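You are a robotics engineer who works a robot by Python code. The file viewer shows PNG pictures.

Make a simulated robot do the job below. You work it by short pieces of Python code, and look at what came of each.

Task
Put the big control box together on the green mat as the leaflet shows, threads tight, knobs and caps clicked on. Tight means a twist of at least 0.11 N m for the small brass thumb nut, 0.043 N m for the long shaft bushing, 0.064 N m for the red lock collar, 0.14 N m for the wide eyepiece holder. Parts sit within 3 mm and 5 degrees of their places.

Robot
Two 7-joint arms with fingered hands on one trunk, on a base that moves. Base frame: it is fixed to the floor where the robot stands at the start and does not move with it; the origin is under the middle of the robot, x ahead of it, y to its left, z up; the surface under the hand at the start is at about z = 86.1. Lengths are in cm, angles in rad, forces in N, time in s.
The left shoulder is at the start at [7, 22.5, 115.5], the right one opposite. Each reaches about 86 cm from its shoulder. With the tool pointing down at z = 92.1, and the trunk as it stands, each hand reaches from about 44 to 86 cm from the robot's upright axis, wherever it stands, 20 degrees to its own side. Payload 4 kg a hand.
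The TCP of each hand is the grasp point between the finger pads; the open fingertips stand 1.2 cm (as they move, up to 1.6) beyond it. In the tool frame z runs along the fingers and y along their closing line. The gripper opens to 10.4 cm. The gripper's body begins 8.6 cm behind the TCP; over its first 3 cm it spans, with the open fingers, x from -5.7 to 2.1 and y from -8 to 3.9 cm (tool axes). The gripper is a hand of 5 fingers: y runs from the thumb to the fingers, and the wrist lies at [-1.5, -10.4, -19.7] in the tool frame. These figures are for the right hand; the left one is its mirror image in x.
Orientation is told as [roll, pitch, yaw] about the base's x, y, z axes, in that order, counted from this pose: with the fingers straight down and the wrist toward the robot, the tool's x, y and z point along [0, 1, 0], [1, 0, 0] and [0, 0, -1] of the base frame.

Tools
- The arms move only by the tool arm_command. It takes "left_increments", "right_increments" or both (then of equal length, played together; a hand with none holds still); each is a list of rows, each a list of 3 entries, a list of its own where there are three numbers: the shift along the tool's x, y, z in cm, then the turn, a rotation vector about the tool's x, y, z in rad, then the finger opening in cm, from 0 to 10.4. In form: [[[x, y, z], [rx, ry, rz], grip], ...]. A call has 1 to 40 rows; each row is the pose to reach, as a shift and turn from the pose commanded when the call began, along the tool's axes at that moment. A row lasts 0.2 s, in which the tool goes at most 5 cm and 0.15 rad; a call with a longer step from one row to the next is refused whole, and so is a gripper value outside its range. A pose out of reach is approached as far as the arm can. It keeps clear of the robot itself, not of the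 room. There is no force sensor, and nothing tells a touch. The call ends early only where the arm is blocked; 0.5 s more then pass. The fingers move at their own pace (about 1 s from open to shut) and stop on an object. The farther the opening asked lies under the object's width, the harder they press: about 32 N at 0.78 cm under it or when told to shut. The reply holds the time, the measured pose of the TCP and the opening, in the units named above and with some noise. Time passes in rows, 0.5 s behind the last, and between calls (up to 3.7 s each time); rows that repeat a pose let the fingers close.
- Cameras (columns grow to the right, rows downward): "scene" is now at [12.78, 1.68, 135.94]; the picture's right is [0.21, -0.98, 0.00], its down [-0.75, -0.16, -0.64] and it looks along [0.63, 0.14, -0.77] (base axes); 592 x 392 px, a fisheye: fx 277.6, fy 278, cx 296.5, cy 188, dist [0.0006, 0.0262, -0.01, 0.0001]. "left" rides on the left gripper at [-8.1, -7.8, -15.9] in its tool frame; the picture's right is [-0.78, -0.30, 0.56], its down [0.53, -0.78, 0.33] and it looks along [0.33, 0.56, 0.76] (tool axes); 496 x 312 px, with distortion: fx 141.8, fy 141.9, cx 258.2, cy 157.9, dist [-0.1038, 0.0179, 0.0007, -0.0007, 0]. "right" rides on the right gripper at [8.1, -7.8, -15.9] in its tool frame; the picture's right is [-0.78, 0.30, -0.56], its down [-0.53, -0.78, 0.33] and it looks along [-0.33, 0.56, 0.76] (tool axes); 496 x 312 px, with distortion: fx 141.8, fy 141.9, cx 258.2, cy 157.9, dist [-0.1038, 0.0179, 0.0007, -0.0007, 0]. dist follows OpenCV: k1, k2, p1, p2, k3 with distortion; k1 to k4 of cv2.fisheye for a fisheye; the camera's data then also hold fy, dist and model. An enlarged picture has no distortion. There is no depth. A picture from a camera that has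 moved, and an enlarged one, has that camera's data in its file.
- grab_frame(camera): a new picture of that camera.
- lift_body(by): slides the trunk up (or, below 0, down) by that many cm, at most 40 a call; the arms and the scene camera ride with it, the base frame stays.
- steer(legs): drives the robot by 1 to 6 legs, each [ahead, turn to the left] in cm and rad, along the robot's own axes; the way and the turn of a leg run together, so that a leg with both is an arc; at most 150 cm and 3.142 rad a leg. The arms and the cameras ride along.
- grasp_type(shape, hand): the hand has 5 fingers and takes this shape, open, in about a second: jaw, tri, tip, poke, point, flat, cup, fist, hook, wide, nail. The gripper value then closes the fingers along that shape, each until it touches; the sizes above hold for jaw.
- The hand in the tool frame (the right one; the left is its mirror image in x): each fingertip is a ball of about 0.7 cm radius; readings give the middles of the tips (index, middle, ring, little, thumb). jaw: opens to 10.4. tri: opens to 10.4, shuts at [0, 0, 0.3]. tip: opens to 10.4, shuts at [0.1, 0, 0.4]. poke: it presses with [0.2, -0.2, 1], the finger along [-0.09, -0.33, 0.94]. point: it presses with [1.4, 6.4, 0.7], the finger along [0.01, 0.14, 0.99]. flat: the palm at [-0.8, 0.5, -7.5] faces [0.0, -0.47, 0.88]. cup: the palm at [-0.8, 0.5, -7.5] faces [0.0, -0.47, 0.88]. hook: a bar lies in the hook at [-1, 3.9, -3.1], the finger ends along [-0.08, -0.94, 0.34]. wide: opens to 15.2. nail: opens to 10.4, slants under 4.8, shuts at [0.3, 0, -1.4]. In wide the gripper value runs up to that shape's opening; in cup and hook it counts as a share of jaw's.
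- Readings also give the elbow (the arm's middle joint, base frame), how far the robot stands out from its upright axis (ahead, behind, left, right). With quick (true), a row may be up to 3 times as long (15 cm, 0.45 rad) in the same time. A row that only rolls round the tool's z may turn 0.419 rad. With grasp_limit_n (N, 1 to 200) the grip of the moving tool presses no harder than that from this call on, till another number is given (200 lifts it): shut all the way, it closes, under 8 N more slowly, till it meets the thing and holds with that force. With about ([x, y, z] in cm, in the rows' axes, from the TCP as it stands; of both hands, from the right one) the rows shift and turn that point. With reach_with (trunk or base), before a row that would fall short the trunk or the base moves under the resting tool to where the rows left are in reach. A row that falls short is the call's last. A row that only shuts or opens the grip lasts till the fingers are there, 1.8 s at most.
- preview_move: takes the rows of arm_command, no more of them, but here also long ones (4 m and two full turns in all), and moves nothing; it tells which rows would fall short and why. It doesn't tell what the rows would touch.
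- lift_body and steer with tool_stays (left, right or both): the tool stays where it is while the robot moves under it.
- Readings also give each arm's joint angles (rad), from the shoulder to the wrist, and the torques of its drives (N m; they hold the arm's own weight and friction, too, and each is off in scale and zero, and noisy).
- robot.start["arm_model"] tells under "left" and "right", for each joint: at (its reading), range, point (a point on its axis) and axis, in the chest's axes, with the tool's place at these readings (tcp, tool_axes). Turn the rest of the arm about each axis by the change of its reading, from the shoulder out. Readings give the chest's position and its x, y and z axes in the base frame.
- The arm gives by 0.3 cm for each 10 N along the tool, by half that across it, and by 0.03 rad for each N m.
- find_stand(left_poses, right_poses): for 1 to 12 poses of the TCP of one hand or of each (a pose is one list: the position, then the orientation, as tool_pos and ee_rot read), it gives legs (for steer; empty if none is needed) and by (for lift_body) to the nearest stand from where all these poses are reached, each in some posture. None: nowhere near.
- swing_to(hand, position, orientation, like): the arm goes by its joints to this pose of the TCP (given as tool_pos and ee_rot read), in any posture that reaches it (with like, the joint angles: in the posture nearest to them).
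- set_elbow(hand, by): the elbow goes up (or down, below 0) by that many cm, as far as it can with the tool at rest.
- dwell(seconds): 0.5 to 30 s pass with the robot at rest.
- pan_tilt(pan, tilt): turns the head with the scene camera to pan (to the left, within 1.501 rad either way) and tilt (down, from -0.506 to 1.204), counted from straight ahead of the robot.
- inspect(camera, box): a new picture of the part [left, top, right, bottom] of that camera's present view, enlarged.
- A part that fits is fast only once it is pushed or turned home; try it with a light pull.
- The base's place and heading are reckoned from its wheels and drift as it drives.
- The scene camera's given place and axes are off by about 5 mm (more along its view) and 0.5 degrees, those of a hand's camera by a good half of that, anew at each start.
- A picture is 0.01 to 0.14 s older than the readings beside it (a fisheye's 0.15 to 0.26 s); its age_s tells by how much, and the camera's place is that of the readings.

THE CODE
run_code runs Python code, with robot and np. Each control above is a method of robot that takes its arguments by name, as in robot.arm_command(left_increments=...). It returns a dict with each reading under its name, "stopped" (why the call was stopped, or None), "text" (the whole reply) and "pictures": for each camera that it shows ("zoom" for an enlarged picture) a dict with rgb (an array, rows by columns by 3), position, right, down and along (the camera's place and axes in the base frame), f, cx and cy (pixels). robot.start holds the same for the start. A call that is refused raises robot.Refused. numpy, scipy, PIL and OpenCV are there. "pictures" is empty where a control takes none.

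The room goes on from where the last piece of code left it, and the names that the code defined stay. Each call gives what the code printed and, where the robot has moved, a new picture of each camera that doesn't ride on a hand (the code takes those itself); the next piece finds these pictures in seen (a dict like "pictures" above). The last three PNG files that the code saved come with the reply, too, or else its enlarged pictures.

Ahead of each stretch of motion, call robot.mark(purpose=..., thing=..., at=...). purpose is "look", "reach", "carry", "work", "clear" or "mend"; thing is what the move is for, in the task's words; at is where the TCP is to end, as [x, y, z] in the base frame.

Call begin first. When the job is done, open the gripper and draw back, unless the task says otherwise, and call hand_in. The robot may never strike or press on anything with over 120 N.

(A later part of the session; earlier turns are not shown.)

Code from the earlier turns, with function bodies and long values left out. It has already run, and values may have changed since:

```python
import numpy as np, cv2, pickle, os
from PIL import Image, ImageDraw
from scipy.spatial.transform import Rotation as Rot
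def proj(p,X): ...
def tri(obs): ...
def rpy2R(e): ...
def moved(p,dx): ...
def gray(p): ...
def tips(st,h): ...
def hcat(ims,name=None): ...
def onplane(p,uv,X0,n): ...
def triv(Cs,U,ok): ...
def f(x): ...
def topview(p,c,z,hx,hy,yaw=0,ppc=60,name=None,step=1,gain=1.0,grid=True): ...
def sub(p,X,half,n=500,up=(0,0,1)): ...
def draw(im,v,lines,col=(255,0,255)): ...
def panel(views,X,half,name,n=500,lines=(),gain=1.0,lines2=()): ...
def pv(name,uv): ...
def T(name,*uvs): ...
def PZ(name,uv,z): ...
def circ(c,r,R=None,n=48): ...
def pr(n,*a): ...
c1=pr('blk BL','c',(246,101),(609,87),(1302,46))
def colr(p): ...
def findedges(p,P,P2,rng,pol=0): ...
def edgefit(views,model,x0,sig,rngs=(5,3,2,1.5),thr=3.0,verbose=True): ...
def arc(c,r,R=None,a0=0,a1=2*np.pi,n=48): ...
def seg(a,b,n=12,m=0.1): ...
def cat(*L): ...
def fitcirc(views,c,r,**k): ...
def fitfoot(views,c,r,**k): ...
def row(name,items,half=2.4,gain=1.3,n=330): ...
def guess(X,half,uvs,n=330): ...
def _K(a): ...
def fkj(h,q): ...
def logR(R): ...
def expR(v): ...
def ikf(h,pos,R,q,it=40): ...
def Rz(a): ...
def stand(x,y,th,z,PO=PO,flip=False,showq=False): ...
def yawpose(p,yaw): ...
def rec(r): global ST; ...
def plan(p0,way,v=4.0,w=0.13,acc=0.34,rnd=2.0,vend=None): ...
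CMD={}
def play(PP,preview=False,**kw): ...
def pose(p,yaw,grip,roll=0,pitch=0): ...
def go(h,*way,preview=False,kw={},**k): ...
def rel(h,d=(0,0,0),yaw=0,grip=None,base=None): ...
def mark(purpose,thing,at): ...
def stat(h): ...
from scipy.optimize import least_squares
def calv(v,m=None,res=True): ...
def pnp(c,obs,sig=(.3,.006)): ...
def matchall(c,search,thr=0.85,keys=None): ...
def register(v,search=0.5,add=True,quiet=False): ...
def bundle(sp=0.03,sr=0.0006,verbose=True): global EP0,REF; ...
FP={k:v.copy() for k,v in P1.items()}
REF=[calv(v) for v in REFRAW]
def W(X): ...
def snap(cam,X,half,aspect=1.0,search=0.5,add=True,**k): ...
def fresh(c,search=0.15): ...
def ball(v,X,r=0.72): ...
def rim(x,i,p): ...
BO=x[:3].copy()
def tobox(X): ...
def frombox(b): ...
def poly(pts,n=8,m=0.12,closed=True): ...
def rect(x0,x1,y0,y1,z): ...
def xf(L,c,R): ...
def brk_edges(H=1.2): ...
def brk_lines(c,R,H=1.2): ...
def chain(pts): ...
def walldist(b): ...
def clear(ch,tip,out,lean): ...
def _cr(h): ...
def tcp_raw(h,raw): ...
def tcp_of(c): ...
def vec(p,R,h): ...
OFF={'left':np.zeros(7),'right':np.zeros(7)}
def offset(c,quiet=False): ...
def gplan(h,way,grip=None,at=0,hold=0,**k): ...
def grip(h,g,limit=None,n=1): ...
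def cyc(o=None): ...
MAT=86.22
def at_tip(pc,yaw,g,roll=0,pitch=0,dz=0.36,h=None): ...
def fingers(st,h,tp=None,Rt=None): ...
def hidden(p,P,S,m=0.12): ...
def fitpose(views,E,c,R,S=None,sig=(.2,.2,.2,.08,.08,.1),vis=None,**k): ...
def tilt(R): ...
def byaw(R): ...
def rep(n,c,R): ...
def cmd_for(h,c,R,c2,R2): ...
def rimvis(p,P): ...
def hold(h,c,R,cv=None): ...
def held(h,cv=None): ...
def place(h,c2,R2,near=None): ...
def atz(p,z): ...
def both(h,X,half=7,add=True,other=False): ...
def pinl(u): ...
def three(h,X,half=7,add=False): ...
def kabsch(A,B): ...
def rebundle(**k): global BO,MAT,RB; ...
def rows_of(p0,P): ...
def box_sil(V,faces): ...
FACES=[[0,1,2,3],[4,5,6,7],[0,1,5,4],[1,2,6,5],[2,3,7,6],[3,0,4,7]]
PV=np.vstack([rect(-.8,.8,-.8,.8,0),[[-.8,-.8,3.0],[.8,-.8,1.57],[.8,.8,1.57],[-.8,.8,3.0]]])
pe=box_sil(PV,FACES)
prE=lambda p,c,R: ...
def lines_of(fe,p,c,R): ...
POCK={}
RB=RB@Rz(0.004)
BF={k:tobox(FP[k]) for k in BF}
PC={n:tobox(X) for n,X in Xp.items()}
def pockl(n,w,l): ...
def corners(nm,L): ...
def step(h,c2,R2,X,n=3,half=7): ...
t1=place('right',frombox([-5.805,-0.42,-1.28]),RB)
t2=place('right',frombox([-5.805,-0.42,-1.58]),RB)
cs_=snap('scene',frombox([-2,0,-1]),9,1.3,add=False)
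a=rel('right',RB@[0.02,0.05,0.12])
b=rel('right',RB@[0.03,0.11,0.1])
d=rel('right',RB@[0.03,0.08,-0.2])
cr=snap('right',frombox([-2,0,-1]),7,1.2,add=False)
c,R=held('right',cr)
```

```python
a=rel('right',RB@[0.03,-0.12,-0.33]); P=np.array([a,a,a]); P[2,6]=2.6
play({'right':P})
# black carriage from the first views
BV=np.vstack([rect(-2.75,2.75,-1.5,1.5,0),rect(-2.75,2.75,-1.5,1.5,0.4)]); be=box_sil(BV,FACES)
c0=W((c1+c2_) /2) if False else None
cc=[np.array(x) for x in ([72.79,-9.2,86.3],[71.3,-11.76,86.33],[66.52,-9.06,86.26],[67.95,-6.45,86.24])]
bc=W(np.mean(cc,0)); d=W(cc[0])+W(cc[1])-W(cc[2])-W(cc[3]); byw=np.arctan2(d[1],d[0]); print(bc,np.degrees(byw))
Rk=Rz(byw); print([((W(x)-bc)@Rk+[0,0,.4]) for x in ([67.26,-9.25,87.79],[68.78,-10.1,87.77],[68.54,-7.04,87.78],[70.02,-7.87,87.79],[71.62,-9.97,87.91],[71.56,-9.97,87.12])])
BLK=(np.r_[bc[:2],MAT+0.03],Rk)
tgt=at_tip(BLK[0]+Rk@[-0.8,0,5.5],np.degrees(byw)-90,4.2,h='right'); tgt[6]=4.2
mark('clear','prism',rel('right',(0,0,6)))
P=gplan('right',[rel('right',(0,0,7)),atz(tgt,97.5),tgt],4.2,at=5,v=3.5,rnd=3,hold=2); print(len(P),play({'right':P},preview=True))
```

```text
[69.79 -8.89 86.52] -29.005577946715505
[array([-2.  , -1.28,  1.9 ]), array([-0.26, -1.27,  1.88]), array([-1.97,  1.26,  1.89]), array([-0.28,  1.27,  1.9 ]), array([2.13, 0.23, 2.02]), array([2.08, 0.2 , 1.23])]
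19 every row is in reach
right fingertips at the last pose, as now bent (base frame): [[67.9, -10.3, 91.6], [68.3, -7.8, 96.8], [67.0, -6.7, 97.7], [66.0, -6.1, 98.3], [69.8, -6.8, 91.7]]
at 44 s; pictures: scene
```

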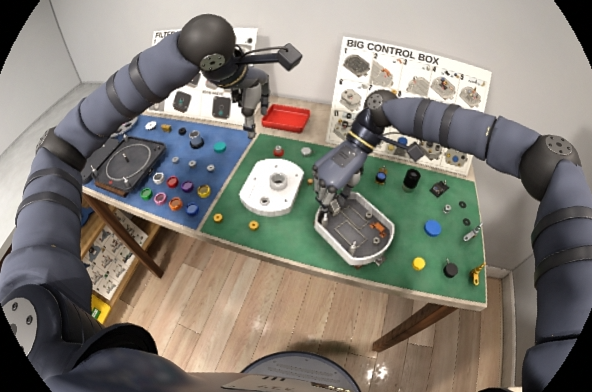

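```python
mark('reach','black mirror carriage',rel('right',(0,0,-4.2),base=tgt))
play({'right':P}); stat('right')
cr=snap('right',[70,-7,89],13,1.3); offset(cr); cs_=snap('scene',[60,2,89],16,1.3); cl=snap('left',frombox([0,0,-1]),9,1.3,add=False)
c=frombox([*PC['sq'][:2],-2]); hcat([panel([v],c+[0,0,1.2],2.6,None,500,lines=lines_of(pe,v,c,RB),gain=1.3) for v in(cl,cs_)],'a.png')
def blk_lines(c,R,p):
    L=lines_of(be,p,c,R)
    for s in(1,-1): L.append(np.array([[-2.03,s*1.4,.4],[-2.03,s*1.4,1.9],[-.25,s*1.4,1.9],[-.25,s*1.4,.4]])@R.T+c)
    L.append(circ([2.1,.2,1.2],.38)@R.T+c); return L
beE=lambda p,c,R:cat(*[seg(a,b,14) for a,b in be(p,c,R,True) if abs(a[2]-b[2])<.01])
c,R=fitpose([cr,cs_,REF[1],REF[2]],beE,*BLK,sig=(.2,.2,.1,.005,.005,.03),rngs=(5,3,2,1.5)); print(c,np.degrees(Rot.from_matrix(R).as_euler('xyz'))); BLK=(c,R)
hcat([panel([v],c+[0,0,1.2],3.8,None,700,lines=blk_lines(c,R,v),gain=1.8) for v in(cr,cs_)],'b.png');
```

```text
right t 47.8 pos [68.73, -8.67, 92.01] rot [-0.01, -0.005, -2.076] gap 4.19 | cmd [68.79 -8.51 92.01] [  -0.4   -0.2 -118.8] 4.2
   q [1.751, 0.204, -2.278, 0.771, -1.183, 1.871, -0.401] tips [[-0.1, 2.74, 0.35], [-0.83, -0.39, -4.71], [-2.54, -0.69, -5.57], [-3.62, -0.81, -6.24], [0.02, -2.87, 0.35]] chest [2.93, 0.31, 115.26]
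right 14 features 4 near; dx [-0.11  0.2   0.11] mrad [-2.1  0.4  0.2] median px 0.49
right seen-cmd [ 0.14 -0.14  0.01] [-0.14 -0.12 -0.13]  raw-cmd [ 0.26 -0.31 -0.11] [-0.17 -0.   -0.14]
scene 35 features 13 near; dx [ 0.02 -0.05 -0.06] mrad [-0.2 -0.7 -0.1] median px 0.19
left 9 features 9 near; dx [0.01 0.16 0.05] mrad [ 0.7 -1.3 -1.3] median px 0.21
  fit: [('27/56', 0.52), ('43/56', 0.14), ('41/56', 0.27), ('46/56', 0.29)]
[69.72 -8.86 86.23] [  0.66  -1.3  -28.89]
at 48 s; pictures: scene, a.png, b.png
```

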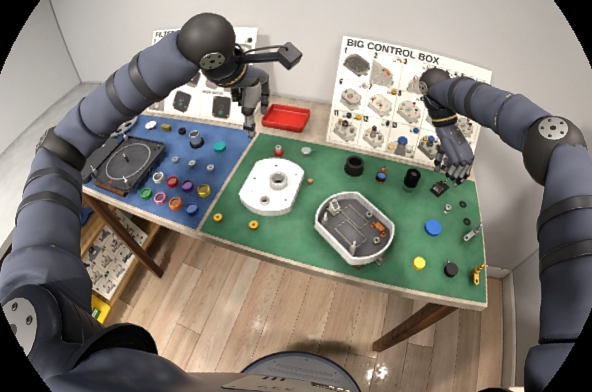

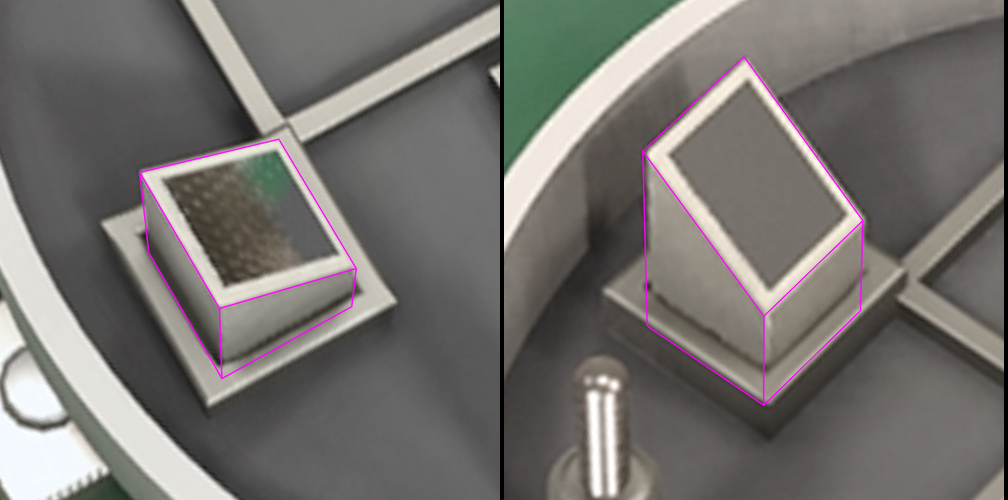

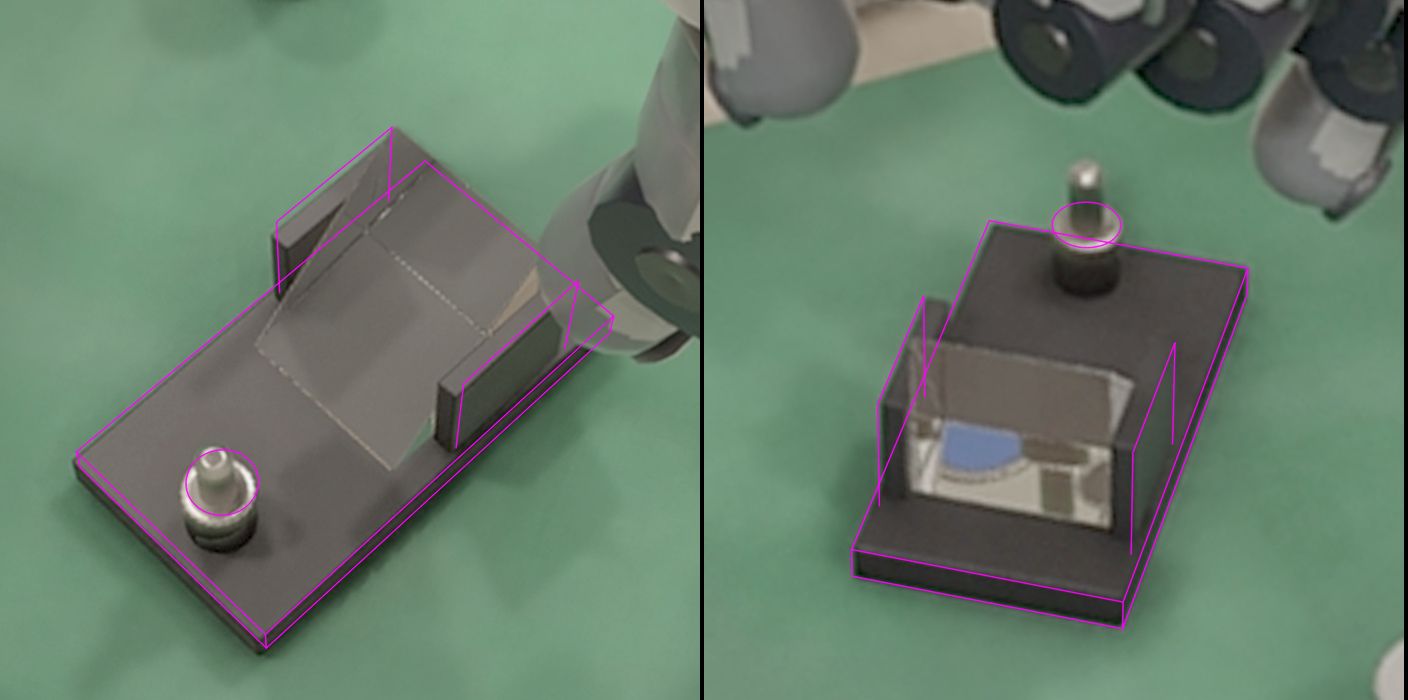

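```python
lib15=r'''
def pbox(x0,x1,y0,y1,z0,z1): return np.vstack([rect(x0,x1,y0,y1,z0),rect(x0,x1,y0,y1,z1)])
def pcyl(x,y,r,z0,z1,n=48,r1=None,bev=0):
    r1=r if r1 is None else r1
    if bev: return np.vstack([circ([x,y,z],rr,n=n)[:-1] for z,rr in((z0,r-bev),(z0+bev,r),(z1-bev,r1),(z1,r1-bev))])
    return np.vstack([circ([x,y,z0],r,n=n)[:-1],circ([x,y,z1],r1,n=n)[:-1]])
def silidx(prims,p,c,R,ds=0.15,skip=()):
    """outer-silhouette samples as (vertex a, vertex b, t) into the stacked vertices"""
    UV=[proj(p,V@R.T+c) for V in prims]; H=[cv2.convexHull(u.astype(np.float32),returnPoints=False).ravel() for u in UV]
    ppc=p['f']/np.linalg.norm(c-p['position']); out=[]; base=0
    for k,(V,u,h) in enumerate(zip(prims,UV,H)):
        if k not in skip:
            cen=u[h].mean(0); acc=0
            for a,b in zip(h,np.roll(h,-1)):
                d=u[b]-u[a]; L=np.linalg.norm(d)/ppc
                if L<1e-4: continue
                n=np.array([d[1],-d[0]])/np.linalg.norm(d); n*=np.sign(n@(u[a]-cen))
                if L>2*ds: ts=np.linspace(0.08/L,1-0.08/L,int(L/ds))
                else:
                    acc+=L
                    if acc<ds: continue
                    acc=0; ts=[0.5]
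                for t in ts:
                    q=u[a]+d*t+n*0.05*ppc
                    if all(cv2.pointPolygonTest(UV[j][H[j]].astype(np.float32),(float(q[0]),float(q[1])),True)<-0.03*ppc for j in range(len(prims)) if j!=k): out.append((base+a,base+b,t))
        base+=len(V)
    o=np.array(out); return o[:,0].astype(int),o[:,1].astype(int),o[:,2:3]
def silpts(prims,idx):
    V=np.vstack(prims); a,b,t=idx; return [V[a]+(V[b]-V[a])*t,V[a]+(V[b]-V[a])*(t+0.01)]
def silE(prims,skip=(),ds=0.15): return lambda p,c,R:silpts(prims,silidx(prims,p,c,R,ds,skip))
def sil_lines(prims,p,c,R):
    o=[]
    for V in prims:
        X=V@R.T+c; h=cv2.convexHull(proj(p,X).astype(np.float32),returnPoints=False).ravel(); o.append(X[np.r_[h,h[0]]])
    return o
def fitshape(views,mk,d0,dsig,c,yaw,S=None,skip=(),zsig=0.1,rngs=(4,3,2,1.5)):
    I=[]
    for p in views:
        idx=silidx(mk(d0),p,c,Rz(yaw),skip=skip); ok=np.ones(len(idx[0]),bool)
        if S is not None: ok=~hidden(p,silpts(mk(d0),idx)[0]@Rz(yaw).T+c,S)
        I.append([a[ok] for a in idx])
    x=edgefit(views,lambda x,i,p:xf(silpts(mk(x[4:]),I[i]),x[:3],Rz(x[3])),np.r_[c,yaw,d0],np.r_[.2,.2,zsig,.03,dsig],rngs=rngs)
    return x[:3],Rz(x[3]),x[4:]
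def showfit(views,prims,c,R,name,half=3.5,n=700,dz=1.0,gain=1.5,lines2=()):
    hcat([panel([v],c+[0,0,dz],half,None,n,lines=sil_lines(prims,v,c,R),lines2=lines2,gain=gain) for v in views],name)
'''
open('lib15.py','w').write(lib15); exec(lib15)
def mkblk(d):
    L,Wd,t,x0,x1,yo,H=d
    return [pbox(-L,L,-Wd,Wd,0,t),pbox(x0,x1,yo-.22,yo,t,H),pbox(x0,x1,-yo,-yo+.22,t,H),pcyl(2.1,.2,.38,t,1.2),pcyl(2.1,.2,.19,1.2,2.0),pbox(-2,.3,-1.15,1.15,t,2.3)]
Sf=fingers(ST,'right',*tcp_of(cr))
c,R,dblk=fitshape([cr,cs_,REF[0],REF[1],REF[2]],mkblk,[2.75,1.5,.4,-2.0,-.25,1.4,1.9],[.05]*7,np.r_[69.77,-8.88,MAT+.05],np.radians(-29),Sf,skip=(3,4,5)); print(c,np.degrees(np.arctan2(R[1,0],R[0,0])),dblk.round(3).tolist(),MAT)
BLK=(c,R); showfit([cr,cs_],mkblk(dblk)[:5],c,R,'a.png',gain=1.8)
```

```text
fit: [('68/82', 0.45), ('83/83', 0.16), ('85/85', 0.11), ('80/100', 0.28), ('83/86', 0.23)]
[69.71 -8.86 86.17] -28.967570698896804 [2.739, 1.471, 0.512, -1.963, -0.211, 1.381, 1.868] 86.11700327181589
at 48 s; pictures: a.png
```

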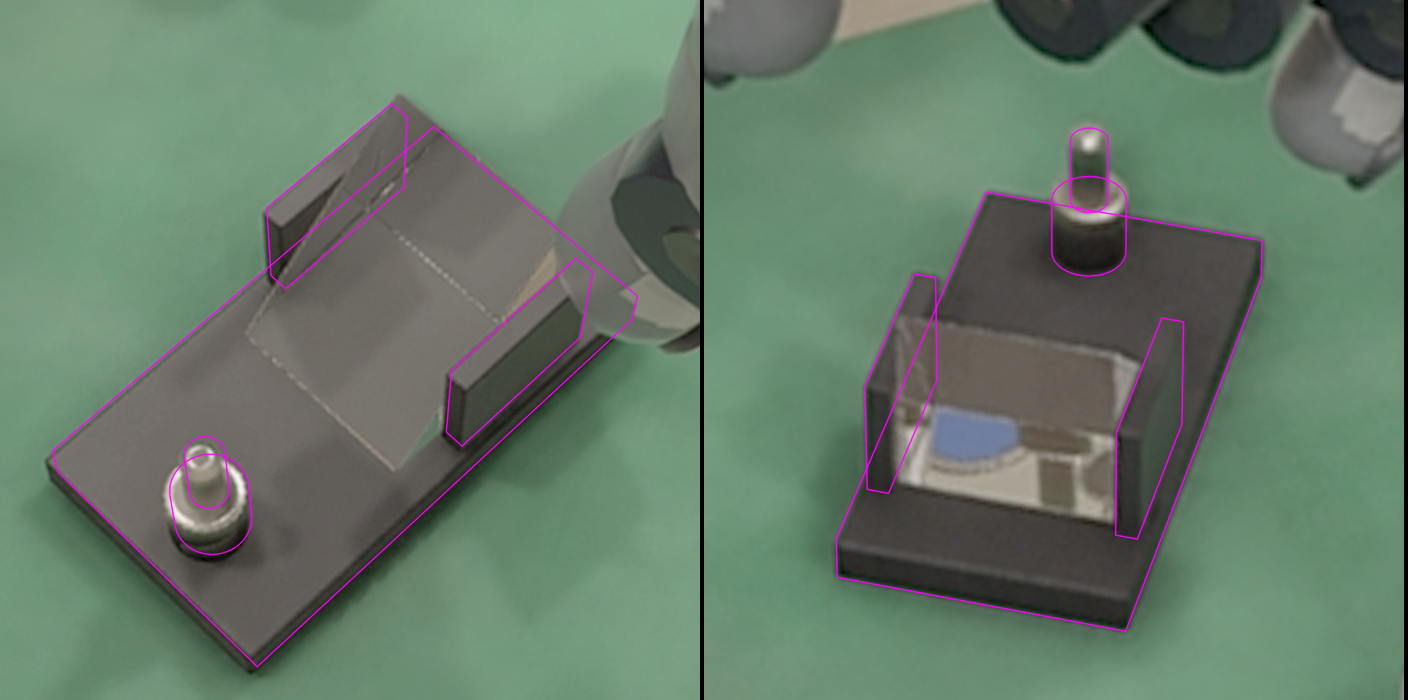

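```python
c0=np.r_[69.76,-8.885,86.15]
for vs in ([cr],[REF[0],REF[1],REF[2],cs_]):
    c,R,d=fitshape(vs,mkblk,[2.8,1.5,.4,-2.03,-.27,1.4,1.9],[.05,.05,.01,.05,.05,.05,.02],c0,np.radians(-29),Sf,skip=(3,4,5),zsig=0.01 if len(vs)==1 else .05,rngs=(3,2,1.5)); print(c,np.degrees(np.arctan2(R[1,0],R[0,0])),d.round(3).tolist())
    showfit(vs[:2],mkblk(d)[:5],c,R,'a.png' if len(vs)==1 else 'b.png',gain=1.8)
    if len(vs)==1: BLK=(c,R); dblk=d
```

```text
fit: [('68/83', 0.07)]
[69.76 -8.9  86.15] -28.936132000171902 [2.8, 1.513, 0.401, -2.03, -0.27, 1.367, 1.898]
  fit: [('85/85', 0.12), ('94/103', 0.21), ('86/88', 0.13), ('83/83', 0.12)]
[69.75 -8.88 86.18] -28.859919462589513 [2.792, 1.488, 0.419, -2.021, -0.246, 1.373, 1.897]
at 48 s; pictures: a.png, b.png
```

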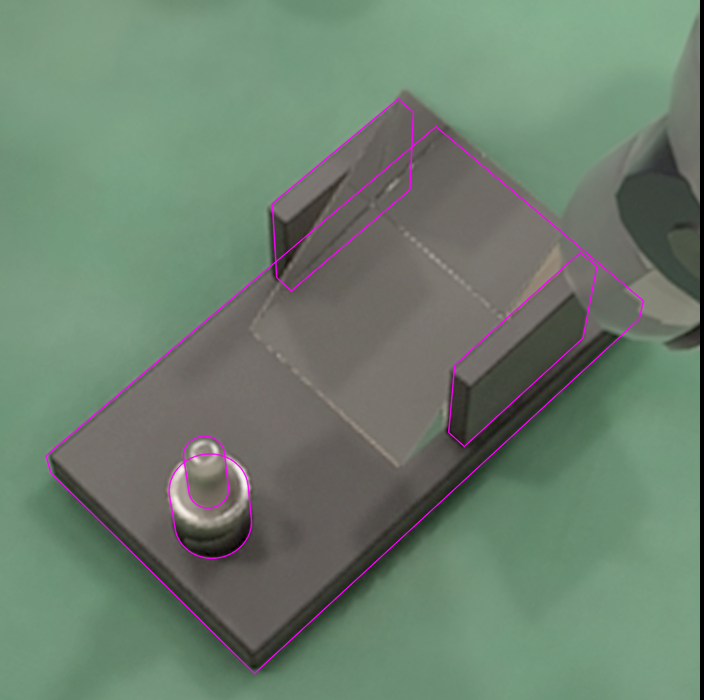

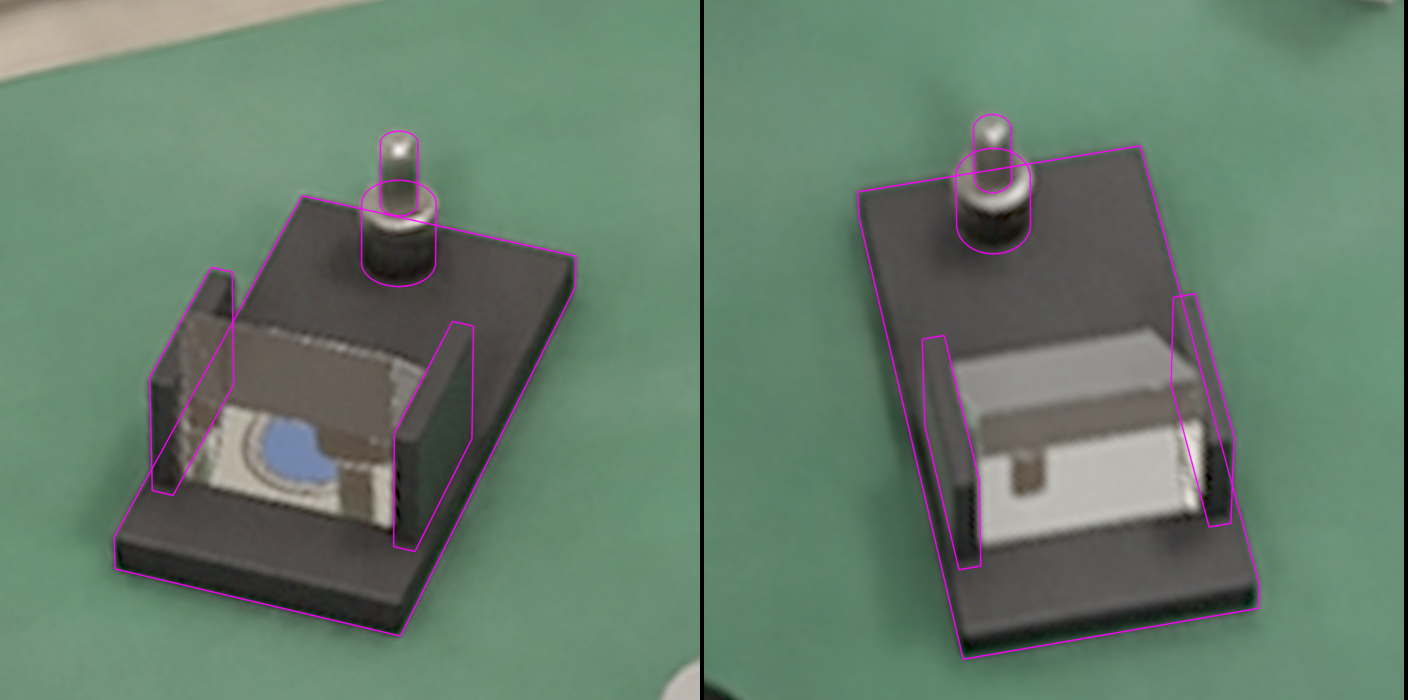

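```python
dblk=np.array([2.8,1.5,.4,-2.025,-.255,1.38,1.9]); BP=mkblk(dblk)
def yawof(R): return np.degrees(np.arctan2(R[1,0],R[0,0]))
def grasp_pose(h,X,yaw,g,dy=0.17,roll=0,pitch=0,dz=0.36):
    p=at_tip(X,yaw,g,roll,pitch,dz); Rt=rpy2R(p[3:6]); p[:3]+=Rt[:,1]*dy-Rt[:,0]*(0.05 if h=='right' else -0.04); p[:6]-=OFF[h][:6]; return p
def pinch(h,tgt,force,v=2,via=()):
    P=gplan(h,list(via)+[tgt],tgt[6],v=v,hold=1); P=np.vstack([P,P[-1]]); P[-1,6]=0
    play({h:P},grasp_limit_n=force); stat(h)
c,R=BLK
pinch('right',grasp_pose('right',c+R@[-0.75,0,1.42],yawof(R)-90,4.2),15)
cr=snap('right',[70,-6,88],10,1.3,add=False); offset(cr); cs_=snap('scene',[70,-8,90],10,1.3,add=False)
Sf=fingers(ST,'right',*tcp_of(cr))
c,R=fitpose([cr,cs_],silE(BP,(3,4,5)),c,R,Sf,rngs=(6,4,3,2,1.5)); print(c,np.degrees(Rot.from_matrix(R).as_euler('xyz')))
showfit([cr,cs_],BP[:5],c,R,'a.png',gain=1.8); hold('right',c,R,cr)
```

```text
right t 50.6 pos [68.82, -8.68, 88.07] rot [0.002, 0.0, -2.071] gap 2.31 | cmd [68.83 -8.51 87.92] [   0.1    0.1 -118.8] 0.0
   q [1.651, 0.204, -2.208, 0.74, -1.274, 1.833, -0.377] tips [[0.06, 1.64, 0.36], [-0.84, -0.33, -5.16], [-2.52, -0.72, -5.97], [-3.58, -0.74, -6.6], [0.0, -2.17, 0.32]] chest [2.99, 0.45, 115.62]
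too few 1
right seen-cmd [ 0.16 -0.1   0.06] [-0.04 -0.1  -0.03]  raw-cmd [ 0.16 -0.1   0.06] [-0.04 -0.1  -0.03]
scene 8 features 3 near; dx [ 0.1  -0.02 -0.07] mrad [-0.8  0.1 -0.7] median px 0.09
  fit: [('41/68', 0.26), ('49/62', 0.15)]
[69.82 -8.86 86.32] [  0.07  -2.16 -28.79]
at 51 s; pictures: scene, a.png
```

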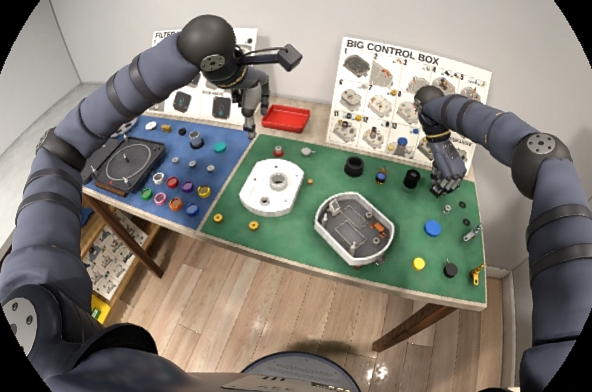

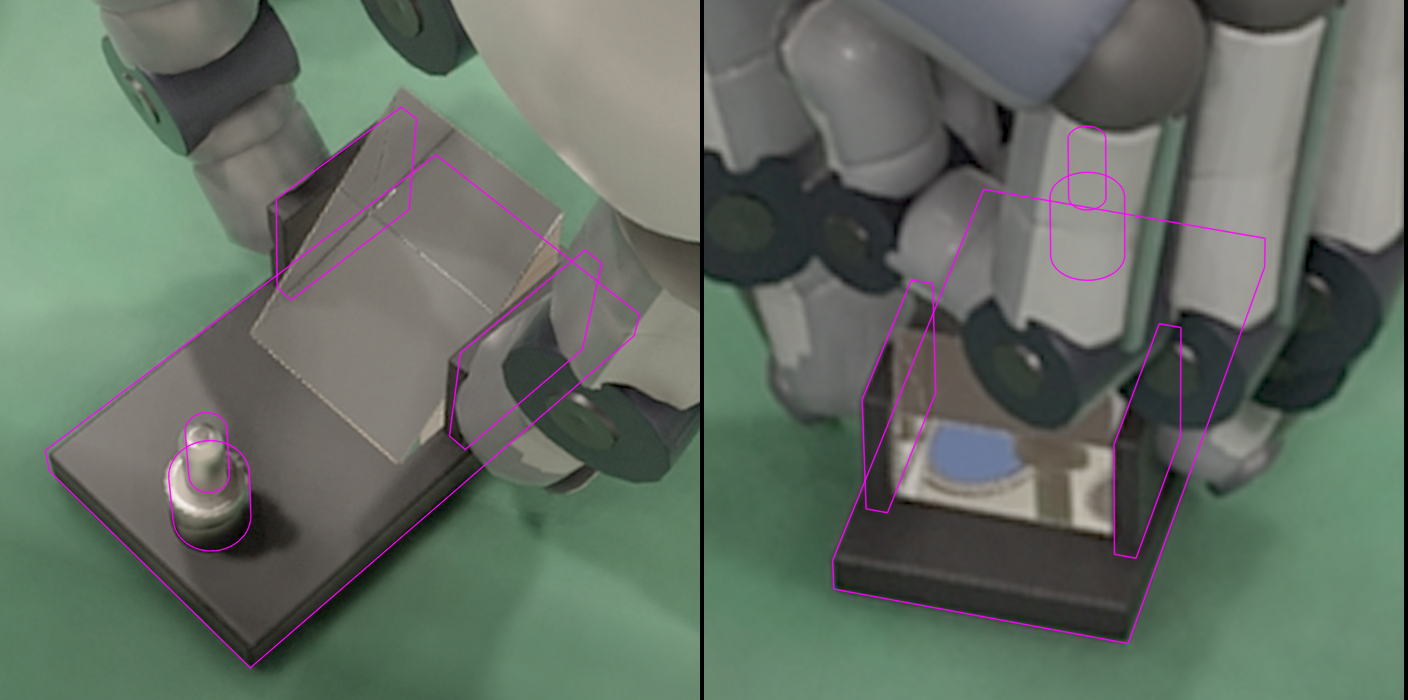

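```python
c,R=fitpose([cr],silE(BP,(3,4,5)),np.r_[69.8,-8.87,86.17],BLK[1],Sf,sig=(.2,.2,.02,.005,.005,.03),rngs=(6,4,3,2,1.5)); hold('right',c,R,cr); print(c,yawof(R))
cb=snap('scene',frombox([0,0,-1]),9,1.3,add=False); cl=snap('left',frombox([0,-1,0]),9,1.3,add=False)
ims=[panel([cb,cl,REF[2]],frombox([u,-4.7,1.3]),2,None,400) for u in(-4,4)]
Image.fromarray(np.vstack(ims)).save('a.png')
cl2=snap('left',[68,-8,91],8,1.3,add=False)
panel([cs_,cl2],[67,-8,91],5,'b.png',750,gain=1.5);
```

```text
fit: [('56/68', 0.16)]
[69.67 -8.92 86.09] -28.455470601430395
scene 10 features 10 near; dx [ 0.04 -0.04 -0.04] mrad [-0.2 -0.1 -0.9] median px 0.12
left 9 features 9 near; dx [0.02 0.17 0.01] mrad [ 0.3 -0.9 -1.2] median px 0.32
left 5 features 0 near; dx [-0.01  0.07  0.02] mrad [ 1.2 -0.4  0.8] median px 0.19
at 51 s; pictures: a.png, b.png
```

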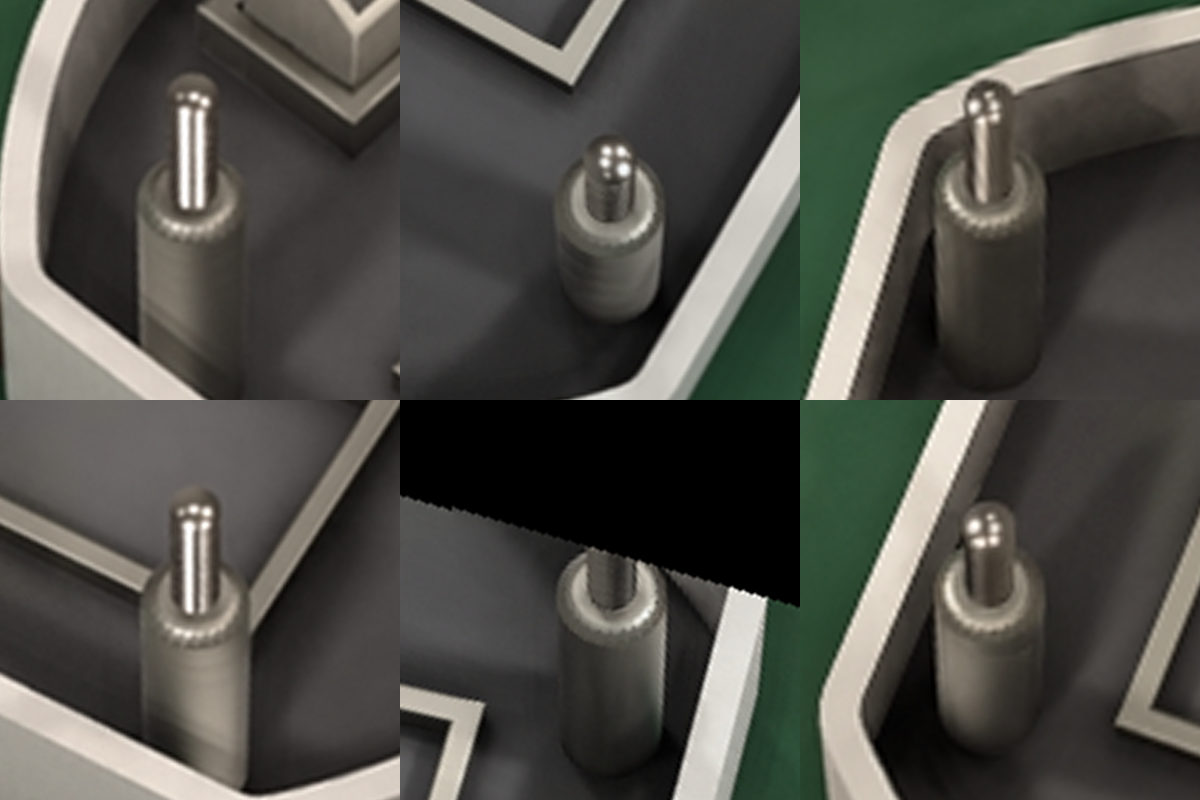

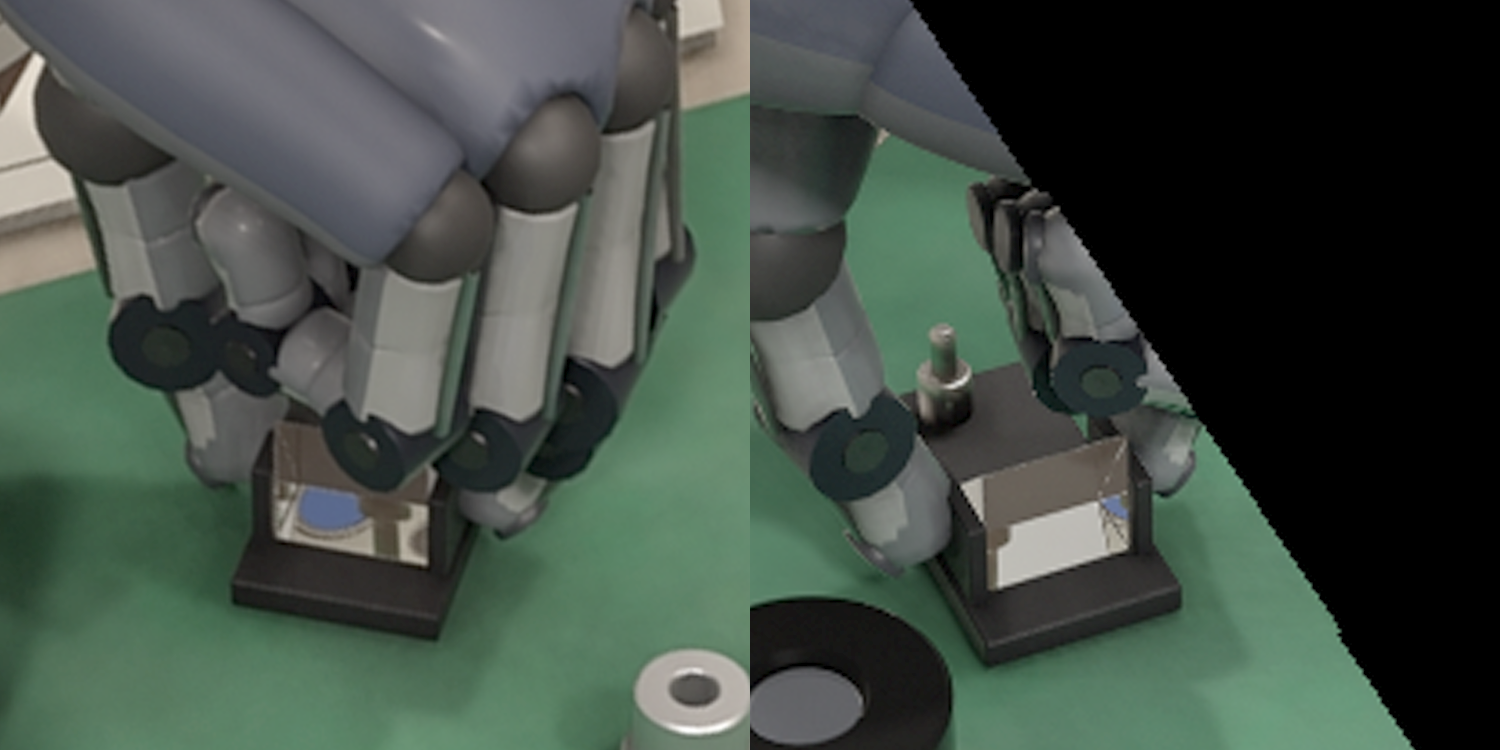

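```python
for u,uvs in ((-4,[[(192,97),(610,160),(989,104)],[(191,197),(610,203),(990,188)]]),(4,[[(194,111),(989,127)],[(196,199),(612,195),(989,188)]])):
    vs=[sub(p,frombox([u,-4.7,1.3]),2,400) for p in (cb,cl,REF[2])]
    for uv in uvs:
        X,e=tri([(vs[int(a//400)],np.array([a%400,b],float)) for a,b in uv]); print(u,tobox(X),e)
tp,Rt=tcp_of(cr)
X,e=T('b',(245,355),(1100,382)); print('little DIP cap',Rt.T@(X-tp),e)
for n,uv,x in (('little PIP',(363,450),-5.0),('ring PIP',(470,450),-3.7),('mid PIP',(568,412),-2.0)):
    v,q=pv('b',uv); print(n,Rt.T@(onplane(v,q,tp+Rt[:,0]*x,Rt[:,0])-tp))
```

```text
-4 [-4.   -4.81  3.17] [0.004, 0.007, 0.004]
-4 [-4.01 -4.81  1.46] [0.003, 0.013, 0.013]
4 [ 4.   -4.81  3.17] [0.003, 0.003]
4 [ 4.   -4.82  1.48] [0.022, 0.015, 0.013]
little DIP cap [-4.05 -0.75 -4.81] 0.043
little PIP [-5.    1.07 -4.36]
ring PIP [-3.7   2.16 -3.5 ]
mid PIP [-2.    3.07 -2.93]
at 51 s; pictures: none, as the robot has not moved
```

```python
STUD=[np.array([-4,-4.81,3.35]),np.array([4,-4.81,3.35])]
old=CMD['right'].copy(); tipc=old[:3]+rpy2R(old[3:6])[:,2]*0.36
new=old.copy(); new[3]-=np.radians(10); new[:3]=tipc-rpy2R(new[3:6])[:,2]*0.36; new[6]=3.3
print(rpy2R(new[3:6])[:,2],BLK[1][:,0])
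o=old.copy(); o[6]=3.3
P=np.array([o,(o+new)/2,new,new,new]); P[-1,6]=0
print(play({'right':P},preview=True))
mark('reach','black mirror carriage',new)
play({'right':P},grasp_limit_n=15); stat('right')
cr=snap('right',[68,-6,88],11,1.4,add=False); offset(cr)
Sf=fingers(ST,'right',*tcp_of(cr))
c,R=fitpose([cr],silE(BP,(3,4,5)),np.r_[69.78,-8.87,86.17],BLK[1],Sf,sig=(.2,.2,.02,.005,.005,.03),rngs=(9,6,4,3,2,1.5)); hold('right',c,R,cr); print(c,yawof(R))
showfit([cr],BP[:5],c,R,'a.png',gain=1.8)
```

```text
[-0.15  0.08 -0.99] [ 0.88 -0.48  0.  ]
every row is in reach
right fingertips at the last pose, as now bent (base frame): [[68.1, -9.9, 87.5], [69.2, -8.3, 93.2], [68.0, -7.3, 94.3], [67.2, -6.7, 95.0], [69.9, -6.7, 87.6]]
right t 53.5 pos [69.05, -8.56, 87.94] rot [-0.173, 0.001, -2.074] gap 2.46 | cmd [68.89 -8.54 87.92] [  -9.9    0.1 -118.8] 0.0
   q [1.557, 0.117, -2.182, 0.403, -1.236, 1.953, -0.658] tips [[0.1, 1.79, 0.41], [-0.9, -0.41, -5.38], [-2.55, -0.65, -6.11], [-3.66, -0.61, -6.51], [0.06, -2.0, 0.21]] chest [3.0, 0.45, 115.62]
too few 0
right seen-cmd [ 0.38 -0.09  0.16] [-0.14 -0.15 -0.17]  raw-cmd [ 0.38 -0.09  0.16] [-0.14 -0.15 -0.17]
  fit: [('52/61', 0.12)]
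[69.81 -9.01 86.17] -27.423069311224204
at 54 s; pictures: scene, a.png
```

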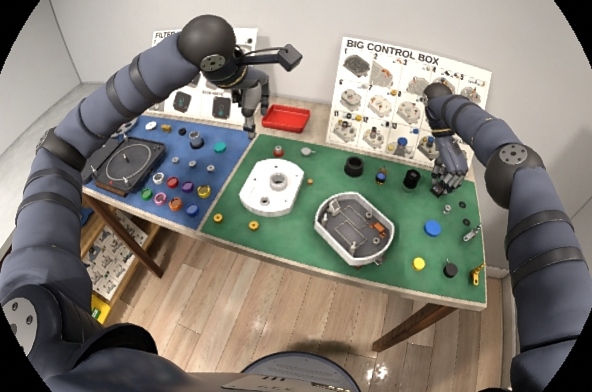

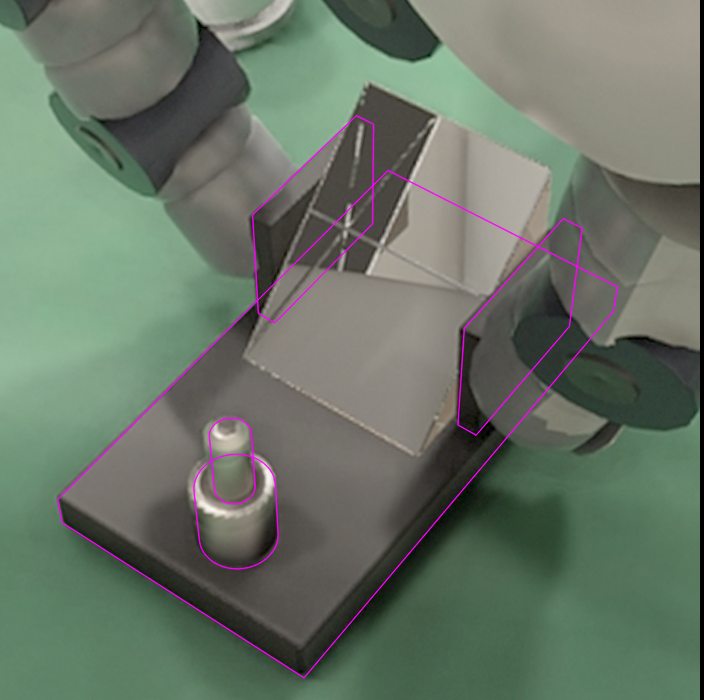

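```python
OFF['right'][:6]=[0.24,-0.08,-0.1,0.003,0.003,-0.002]
WC=frombox([*PC['wide'][:2],-2])
tgt=place('right',WC+[0,0,1.0],RB,near=-205); print(tgt)
mark('carry','black mirror carriage',rel('right',(0,0,-1),base=tgt))
P=gplan('right',[atz(CMD['right'],97.5),atz(tgt,97.5),tgt],v=3.5,rnd=2.5,hold=2); print(len(P),play({'right':P},preview=True)); play({'right':P}); stat('right')
cr,cs_=both('right',frombox([0,0,-1]),8,add=True)
c,R=held('right',cr); rep('pred',c,R); Sf=fingers(ST,'right',*tcp_of(cr))
c,R=fitpose([cr,cs_],silE(BP,(3,4,5)),c,R,Sf,vis=rimvis,rngs=(6,4,3,2,1.5)); rep('fit',c,R)
showfit([cr,cs_],BP[:5],c,R,'a.png',n=780,dz=0.5,gain=1.8,lines2=pockl('wide',2.845,1.545))
```

```text
[45.88  8.7  91.12 -0.17  0.   -3.61  0.  ]
20 every row is in reach
right fingertips at the last pose, as now bent (base frame): [[44.3, 9.5, 90.7], [46.3, 8.5, 96.5], [47.2, 9.6, 97.6], [47.6, 10.5, 98.2], [47.6, 7.8, 90.9]]
right t 57.7 pos [45.86, 8.77, 91.12] rot [-0.165, -0.003, 2.671] gap 2.39 | cmd [45.88  8.7  91.12] [  -9.6    0.1 -206.8] 0.0
   q [1.972, 0.41, -2.269, 1.719, -0.422, 0.873, 1.271] tips [[0.02, 1.79, 0.43], [-0.92, -0.2, -5.92], [-2.49, -0.38, -6.56], [-3.61, -0.54, -6.96], [0.06, -2.0, 0.21]] chest [3.06, 0.36, 115.43]
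right 7 features 7 near; dx [-0.03  0.08  0.02] mrad [-1.6  4.3 -0.7] median px 0.22
scene 4 features 4 near; dx [ 0.08 -0.12 -0.02] mrad [1.1 0.9 0.7] median px 0.26
right seen-cmd [ 0.22 -0.01 -0.01] [ 0.29 -0.45 -0.15]  raw-cmd [ 0.3  -0.06 -0.01] [ 0.1  -0.27 -0.11]
pred box pos [ 0.66 -1.69 -0.91] yaw -0.03 lean (u,v) deg [-0.11  0.62]
  fit: [('47/65', 0.3), ('48/61', 0.14)]
fit box pos [ 0.64 -1.6  -0.76] yaw -0.99 lean (u,v) deg [0.33 0.82]
at 58 s; pictures: scene, a.png
```

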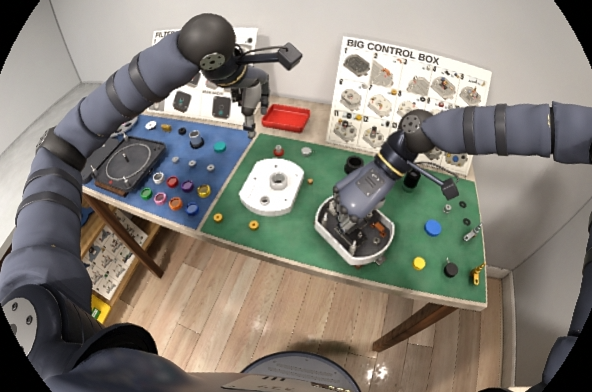

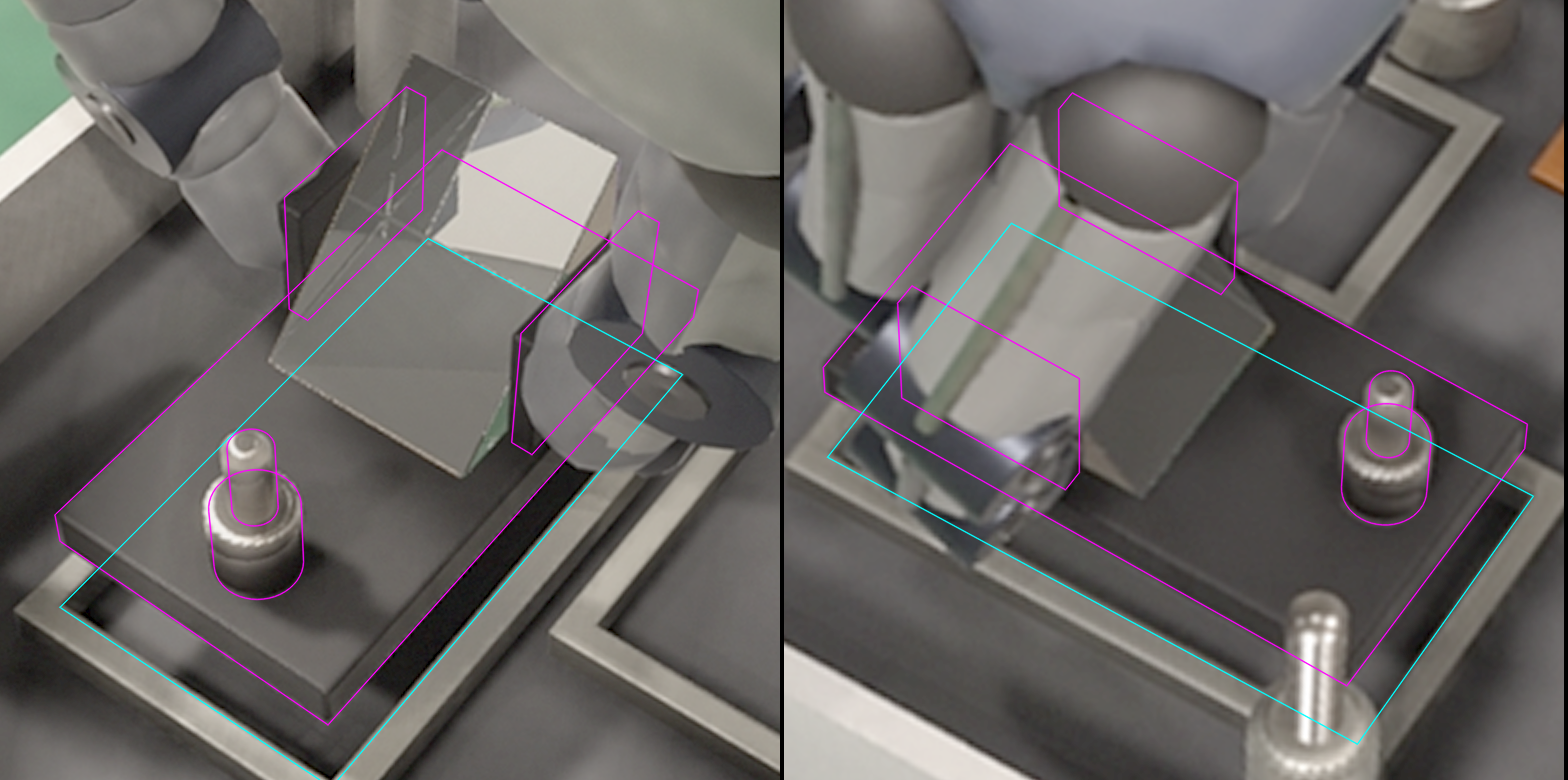

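```python
RIM=np.array([0,0,0,8.2,6.21,0.42])
def rim_e(x):
    c=x[:3]; a=np.arcsin(x[4]/x[3])-0.08; b=np.arcsin((x[4]-x[5])/(x[3]-x[5]))-0.08
    return cat(arc(c,x[3],None,-a,a,30),arc(c,x[3],None,np.pi-a,np.pi+a,30),arc(c,x[3]-x[5],None,-b,b,30),arc(c,x[3]-x[5],None,np.pi-b,np.pi+b,30),
      *[seg(c+[-4.8,s*w,0],c+[4.8,s*w,0],25,0.02) for s in(1,-1) for w in (x[4],x[4]-x[5])])
RIM=edgefit([REF[0],REF[1],REF[2],cb,cl],lambda x,i,p:xf(rim_e(x),BO,RB),RIM,[.1]*6,rngs=(3,2,1.5)); print(RIM.round(3).tolist())
def frame_e(n):
    x=POCK[n]; return xf(cat(poly(rect(-x[3],x[3],-x[4],x[4],0),12),poly(rect(-x[3]+x[5],x[3]-x[5],-x[4]+x[5],x[4]-x[5],0),12)),PC[n],np.eye(3))
BOXE=cat(rim_e(RIM),frame_e('wide'),frame_e('nar'),frame_e('sq'),*[arc(BF[k],r,n=16) for k in('bossG','bossY') for r in(.31,.68)])
def boxreg(c,S=None,E=None,occ=(),rngs=(3,2,1.5),verbose=True):
    """refine a view's pose on the base's edges plus its matched features"""
    E=xf(E or BOXE,BO,RB); ok=rimvis(c,E[0]+[0,0,.01])
    if S is not None: ok&=~hidden(c,E[0],S,0.3)
    uv=proj(c,E[0])
    for V in occ:
        hull=cv2.convexHull(proj(c,V).astype(np.float32)); ok&=np.array([cv2.pointPolygonTest(hull,(float(a),float(b)),True)<-4 for a,b in uv])
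    P,P2=E[0][ok],E[1][ok]; colr(c); obs=c.get('obs') or {}; FX=np.array([FP[k] for k in obs]).reshape(-1,3); FU=np.array(list(obs.values())).reshape(-1,2)
    x=np.zeros(6); sg=np.r_[[.15]*3,[.004]*3]; cc={k:c[k] for k in ('position','right','down','along','f','cx','cy')}
    for rng in rngs:
        e,n,w=findedges(moved(c,x),P,P2,rng); w=(w>8)*np.minimum(w/25,1)**.5
        def f(y):
            q=moved(cc,y); f.r=((proj(q,P)-e)*n).sum(1)*w/0.8; return np.r_[f.r,((proj(q,FX)-FU)/0.5).ravel(),y/sg]
        x=least_squares(f,x,loss='cauchy',f_scale=1,x_scale=sg).x
    f(x); q=moved(c,x)
    if verbose: print('  boxreg',c['cam'],int(((abs(f.r)<1)&(w>0)).sum()),'of',len(P),'dx',x[:3],x[3:]*1e3,'shift at box px',proj(q,BO-[0,0,1])-proj(c,BO-[0,0,1]))
    return q
occ=[V@R.T+c for V in BP]+[PV@RB.T+frombox([*PC['sq'][:2],-2])]
cr2=boxreg(cr,Sf,occ=occ); cs2=boxreg(cs_,Sf,occ=occ); offset(cr2)
c,R=fitpose([cr2,cs2],silE(BP,(5,)),c,R,Sf,vis=rimvis,rngs=(6,4,3,2,1.5)); rep('fit',c,R)
c_,R_=fitpose([cr2],silE(BP,(5,)),c,R,Sf,vis=rimvis,rngs=(6,4,3,2,1.5)); rep('hand cam only',c_,R_)
showfit([cr2,cs2],BP[:5],c,R,'a.png',n=780,dz=0.5,gain=1.8,lines2=pockl('wide',2.845,1.545))
panel([cr2,cs2],c+[0,0,.5],3.5,'b.png',780,gain=2.2);
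```

```text
fit: [('219/220', 0.11), ('190/220', 0.27), ('220/220', 0.13), ('220/220', 0.13), ('158/220', 0.19)]
[-0.001, 0.002, -0.001, 8.219, 6.22, 0.423]
  boxreg right 235 of 355 dx [-0.02  0.    0.01] [-1.01 -1.59  0.05] shift at box px [-0.4  -0.78]
  boxreg scene 251 of 333 dx [-0.07  0.19  0.01] [-3.11 -1.01 -1.05] shift at box px [ 0.19 -0.05]
right seen-cmd [ 0.22 -0.02 -0.02] [ 0.3  -0.34 -0.15]  raw-cmd [ 0.3  -0.06 -0.01] [ 0.1  -0.27 -0.11]
  fit: [('45/69', 0.31), ('46/58', 0.14)]
fit box pos [ 0.62 -1.59 -0.79] yaw -1.01 lean (u,v) deg [0.38 0.66]
  fit: [('52/66', 0.19)]
hand cam only box pos [ 0.68 -1.59 -0.79] yaw -0.12 lean (u,v) deg [-1.51  0.77]
at 58 s; pictures: a.png, b.png
```

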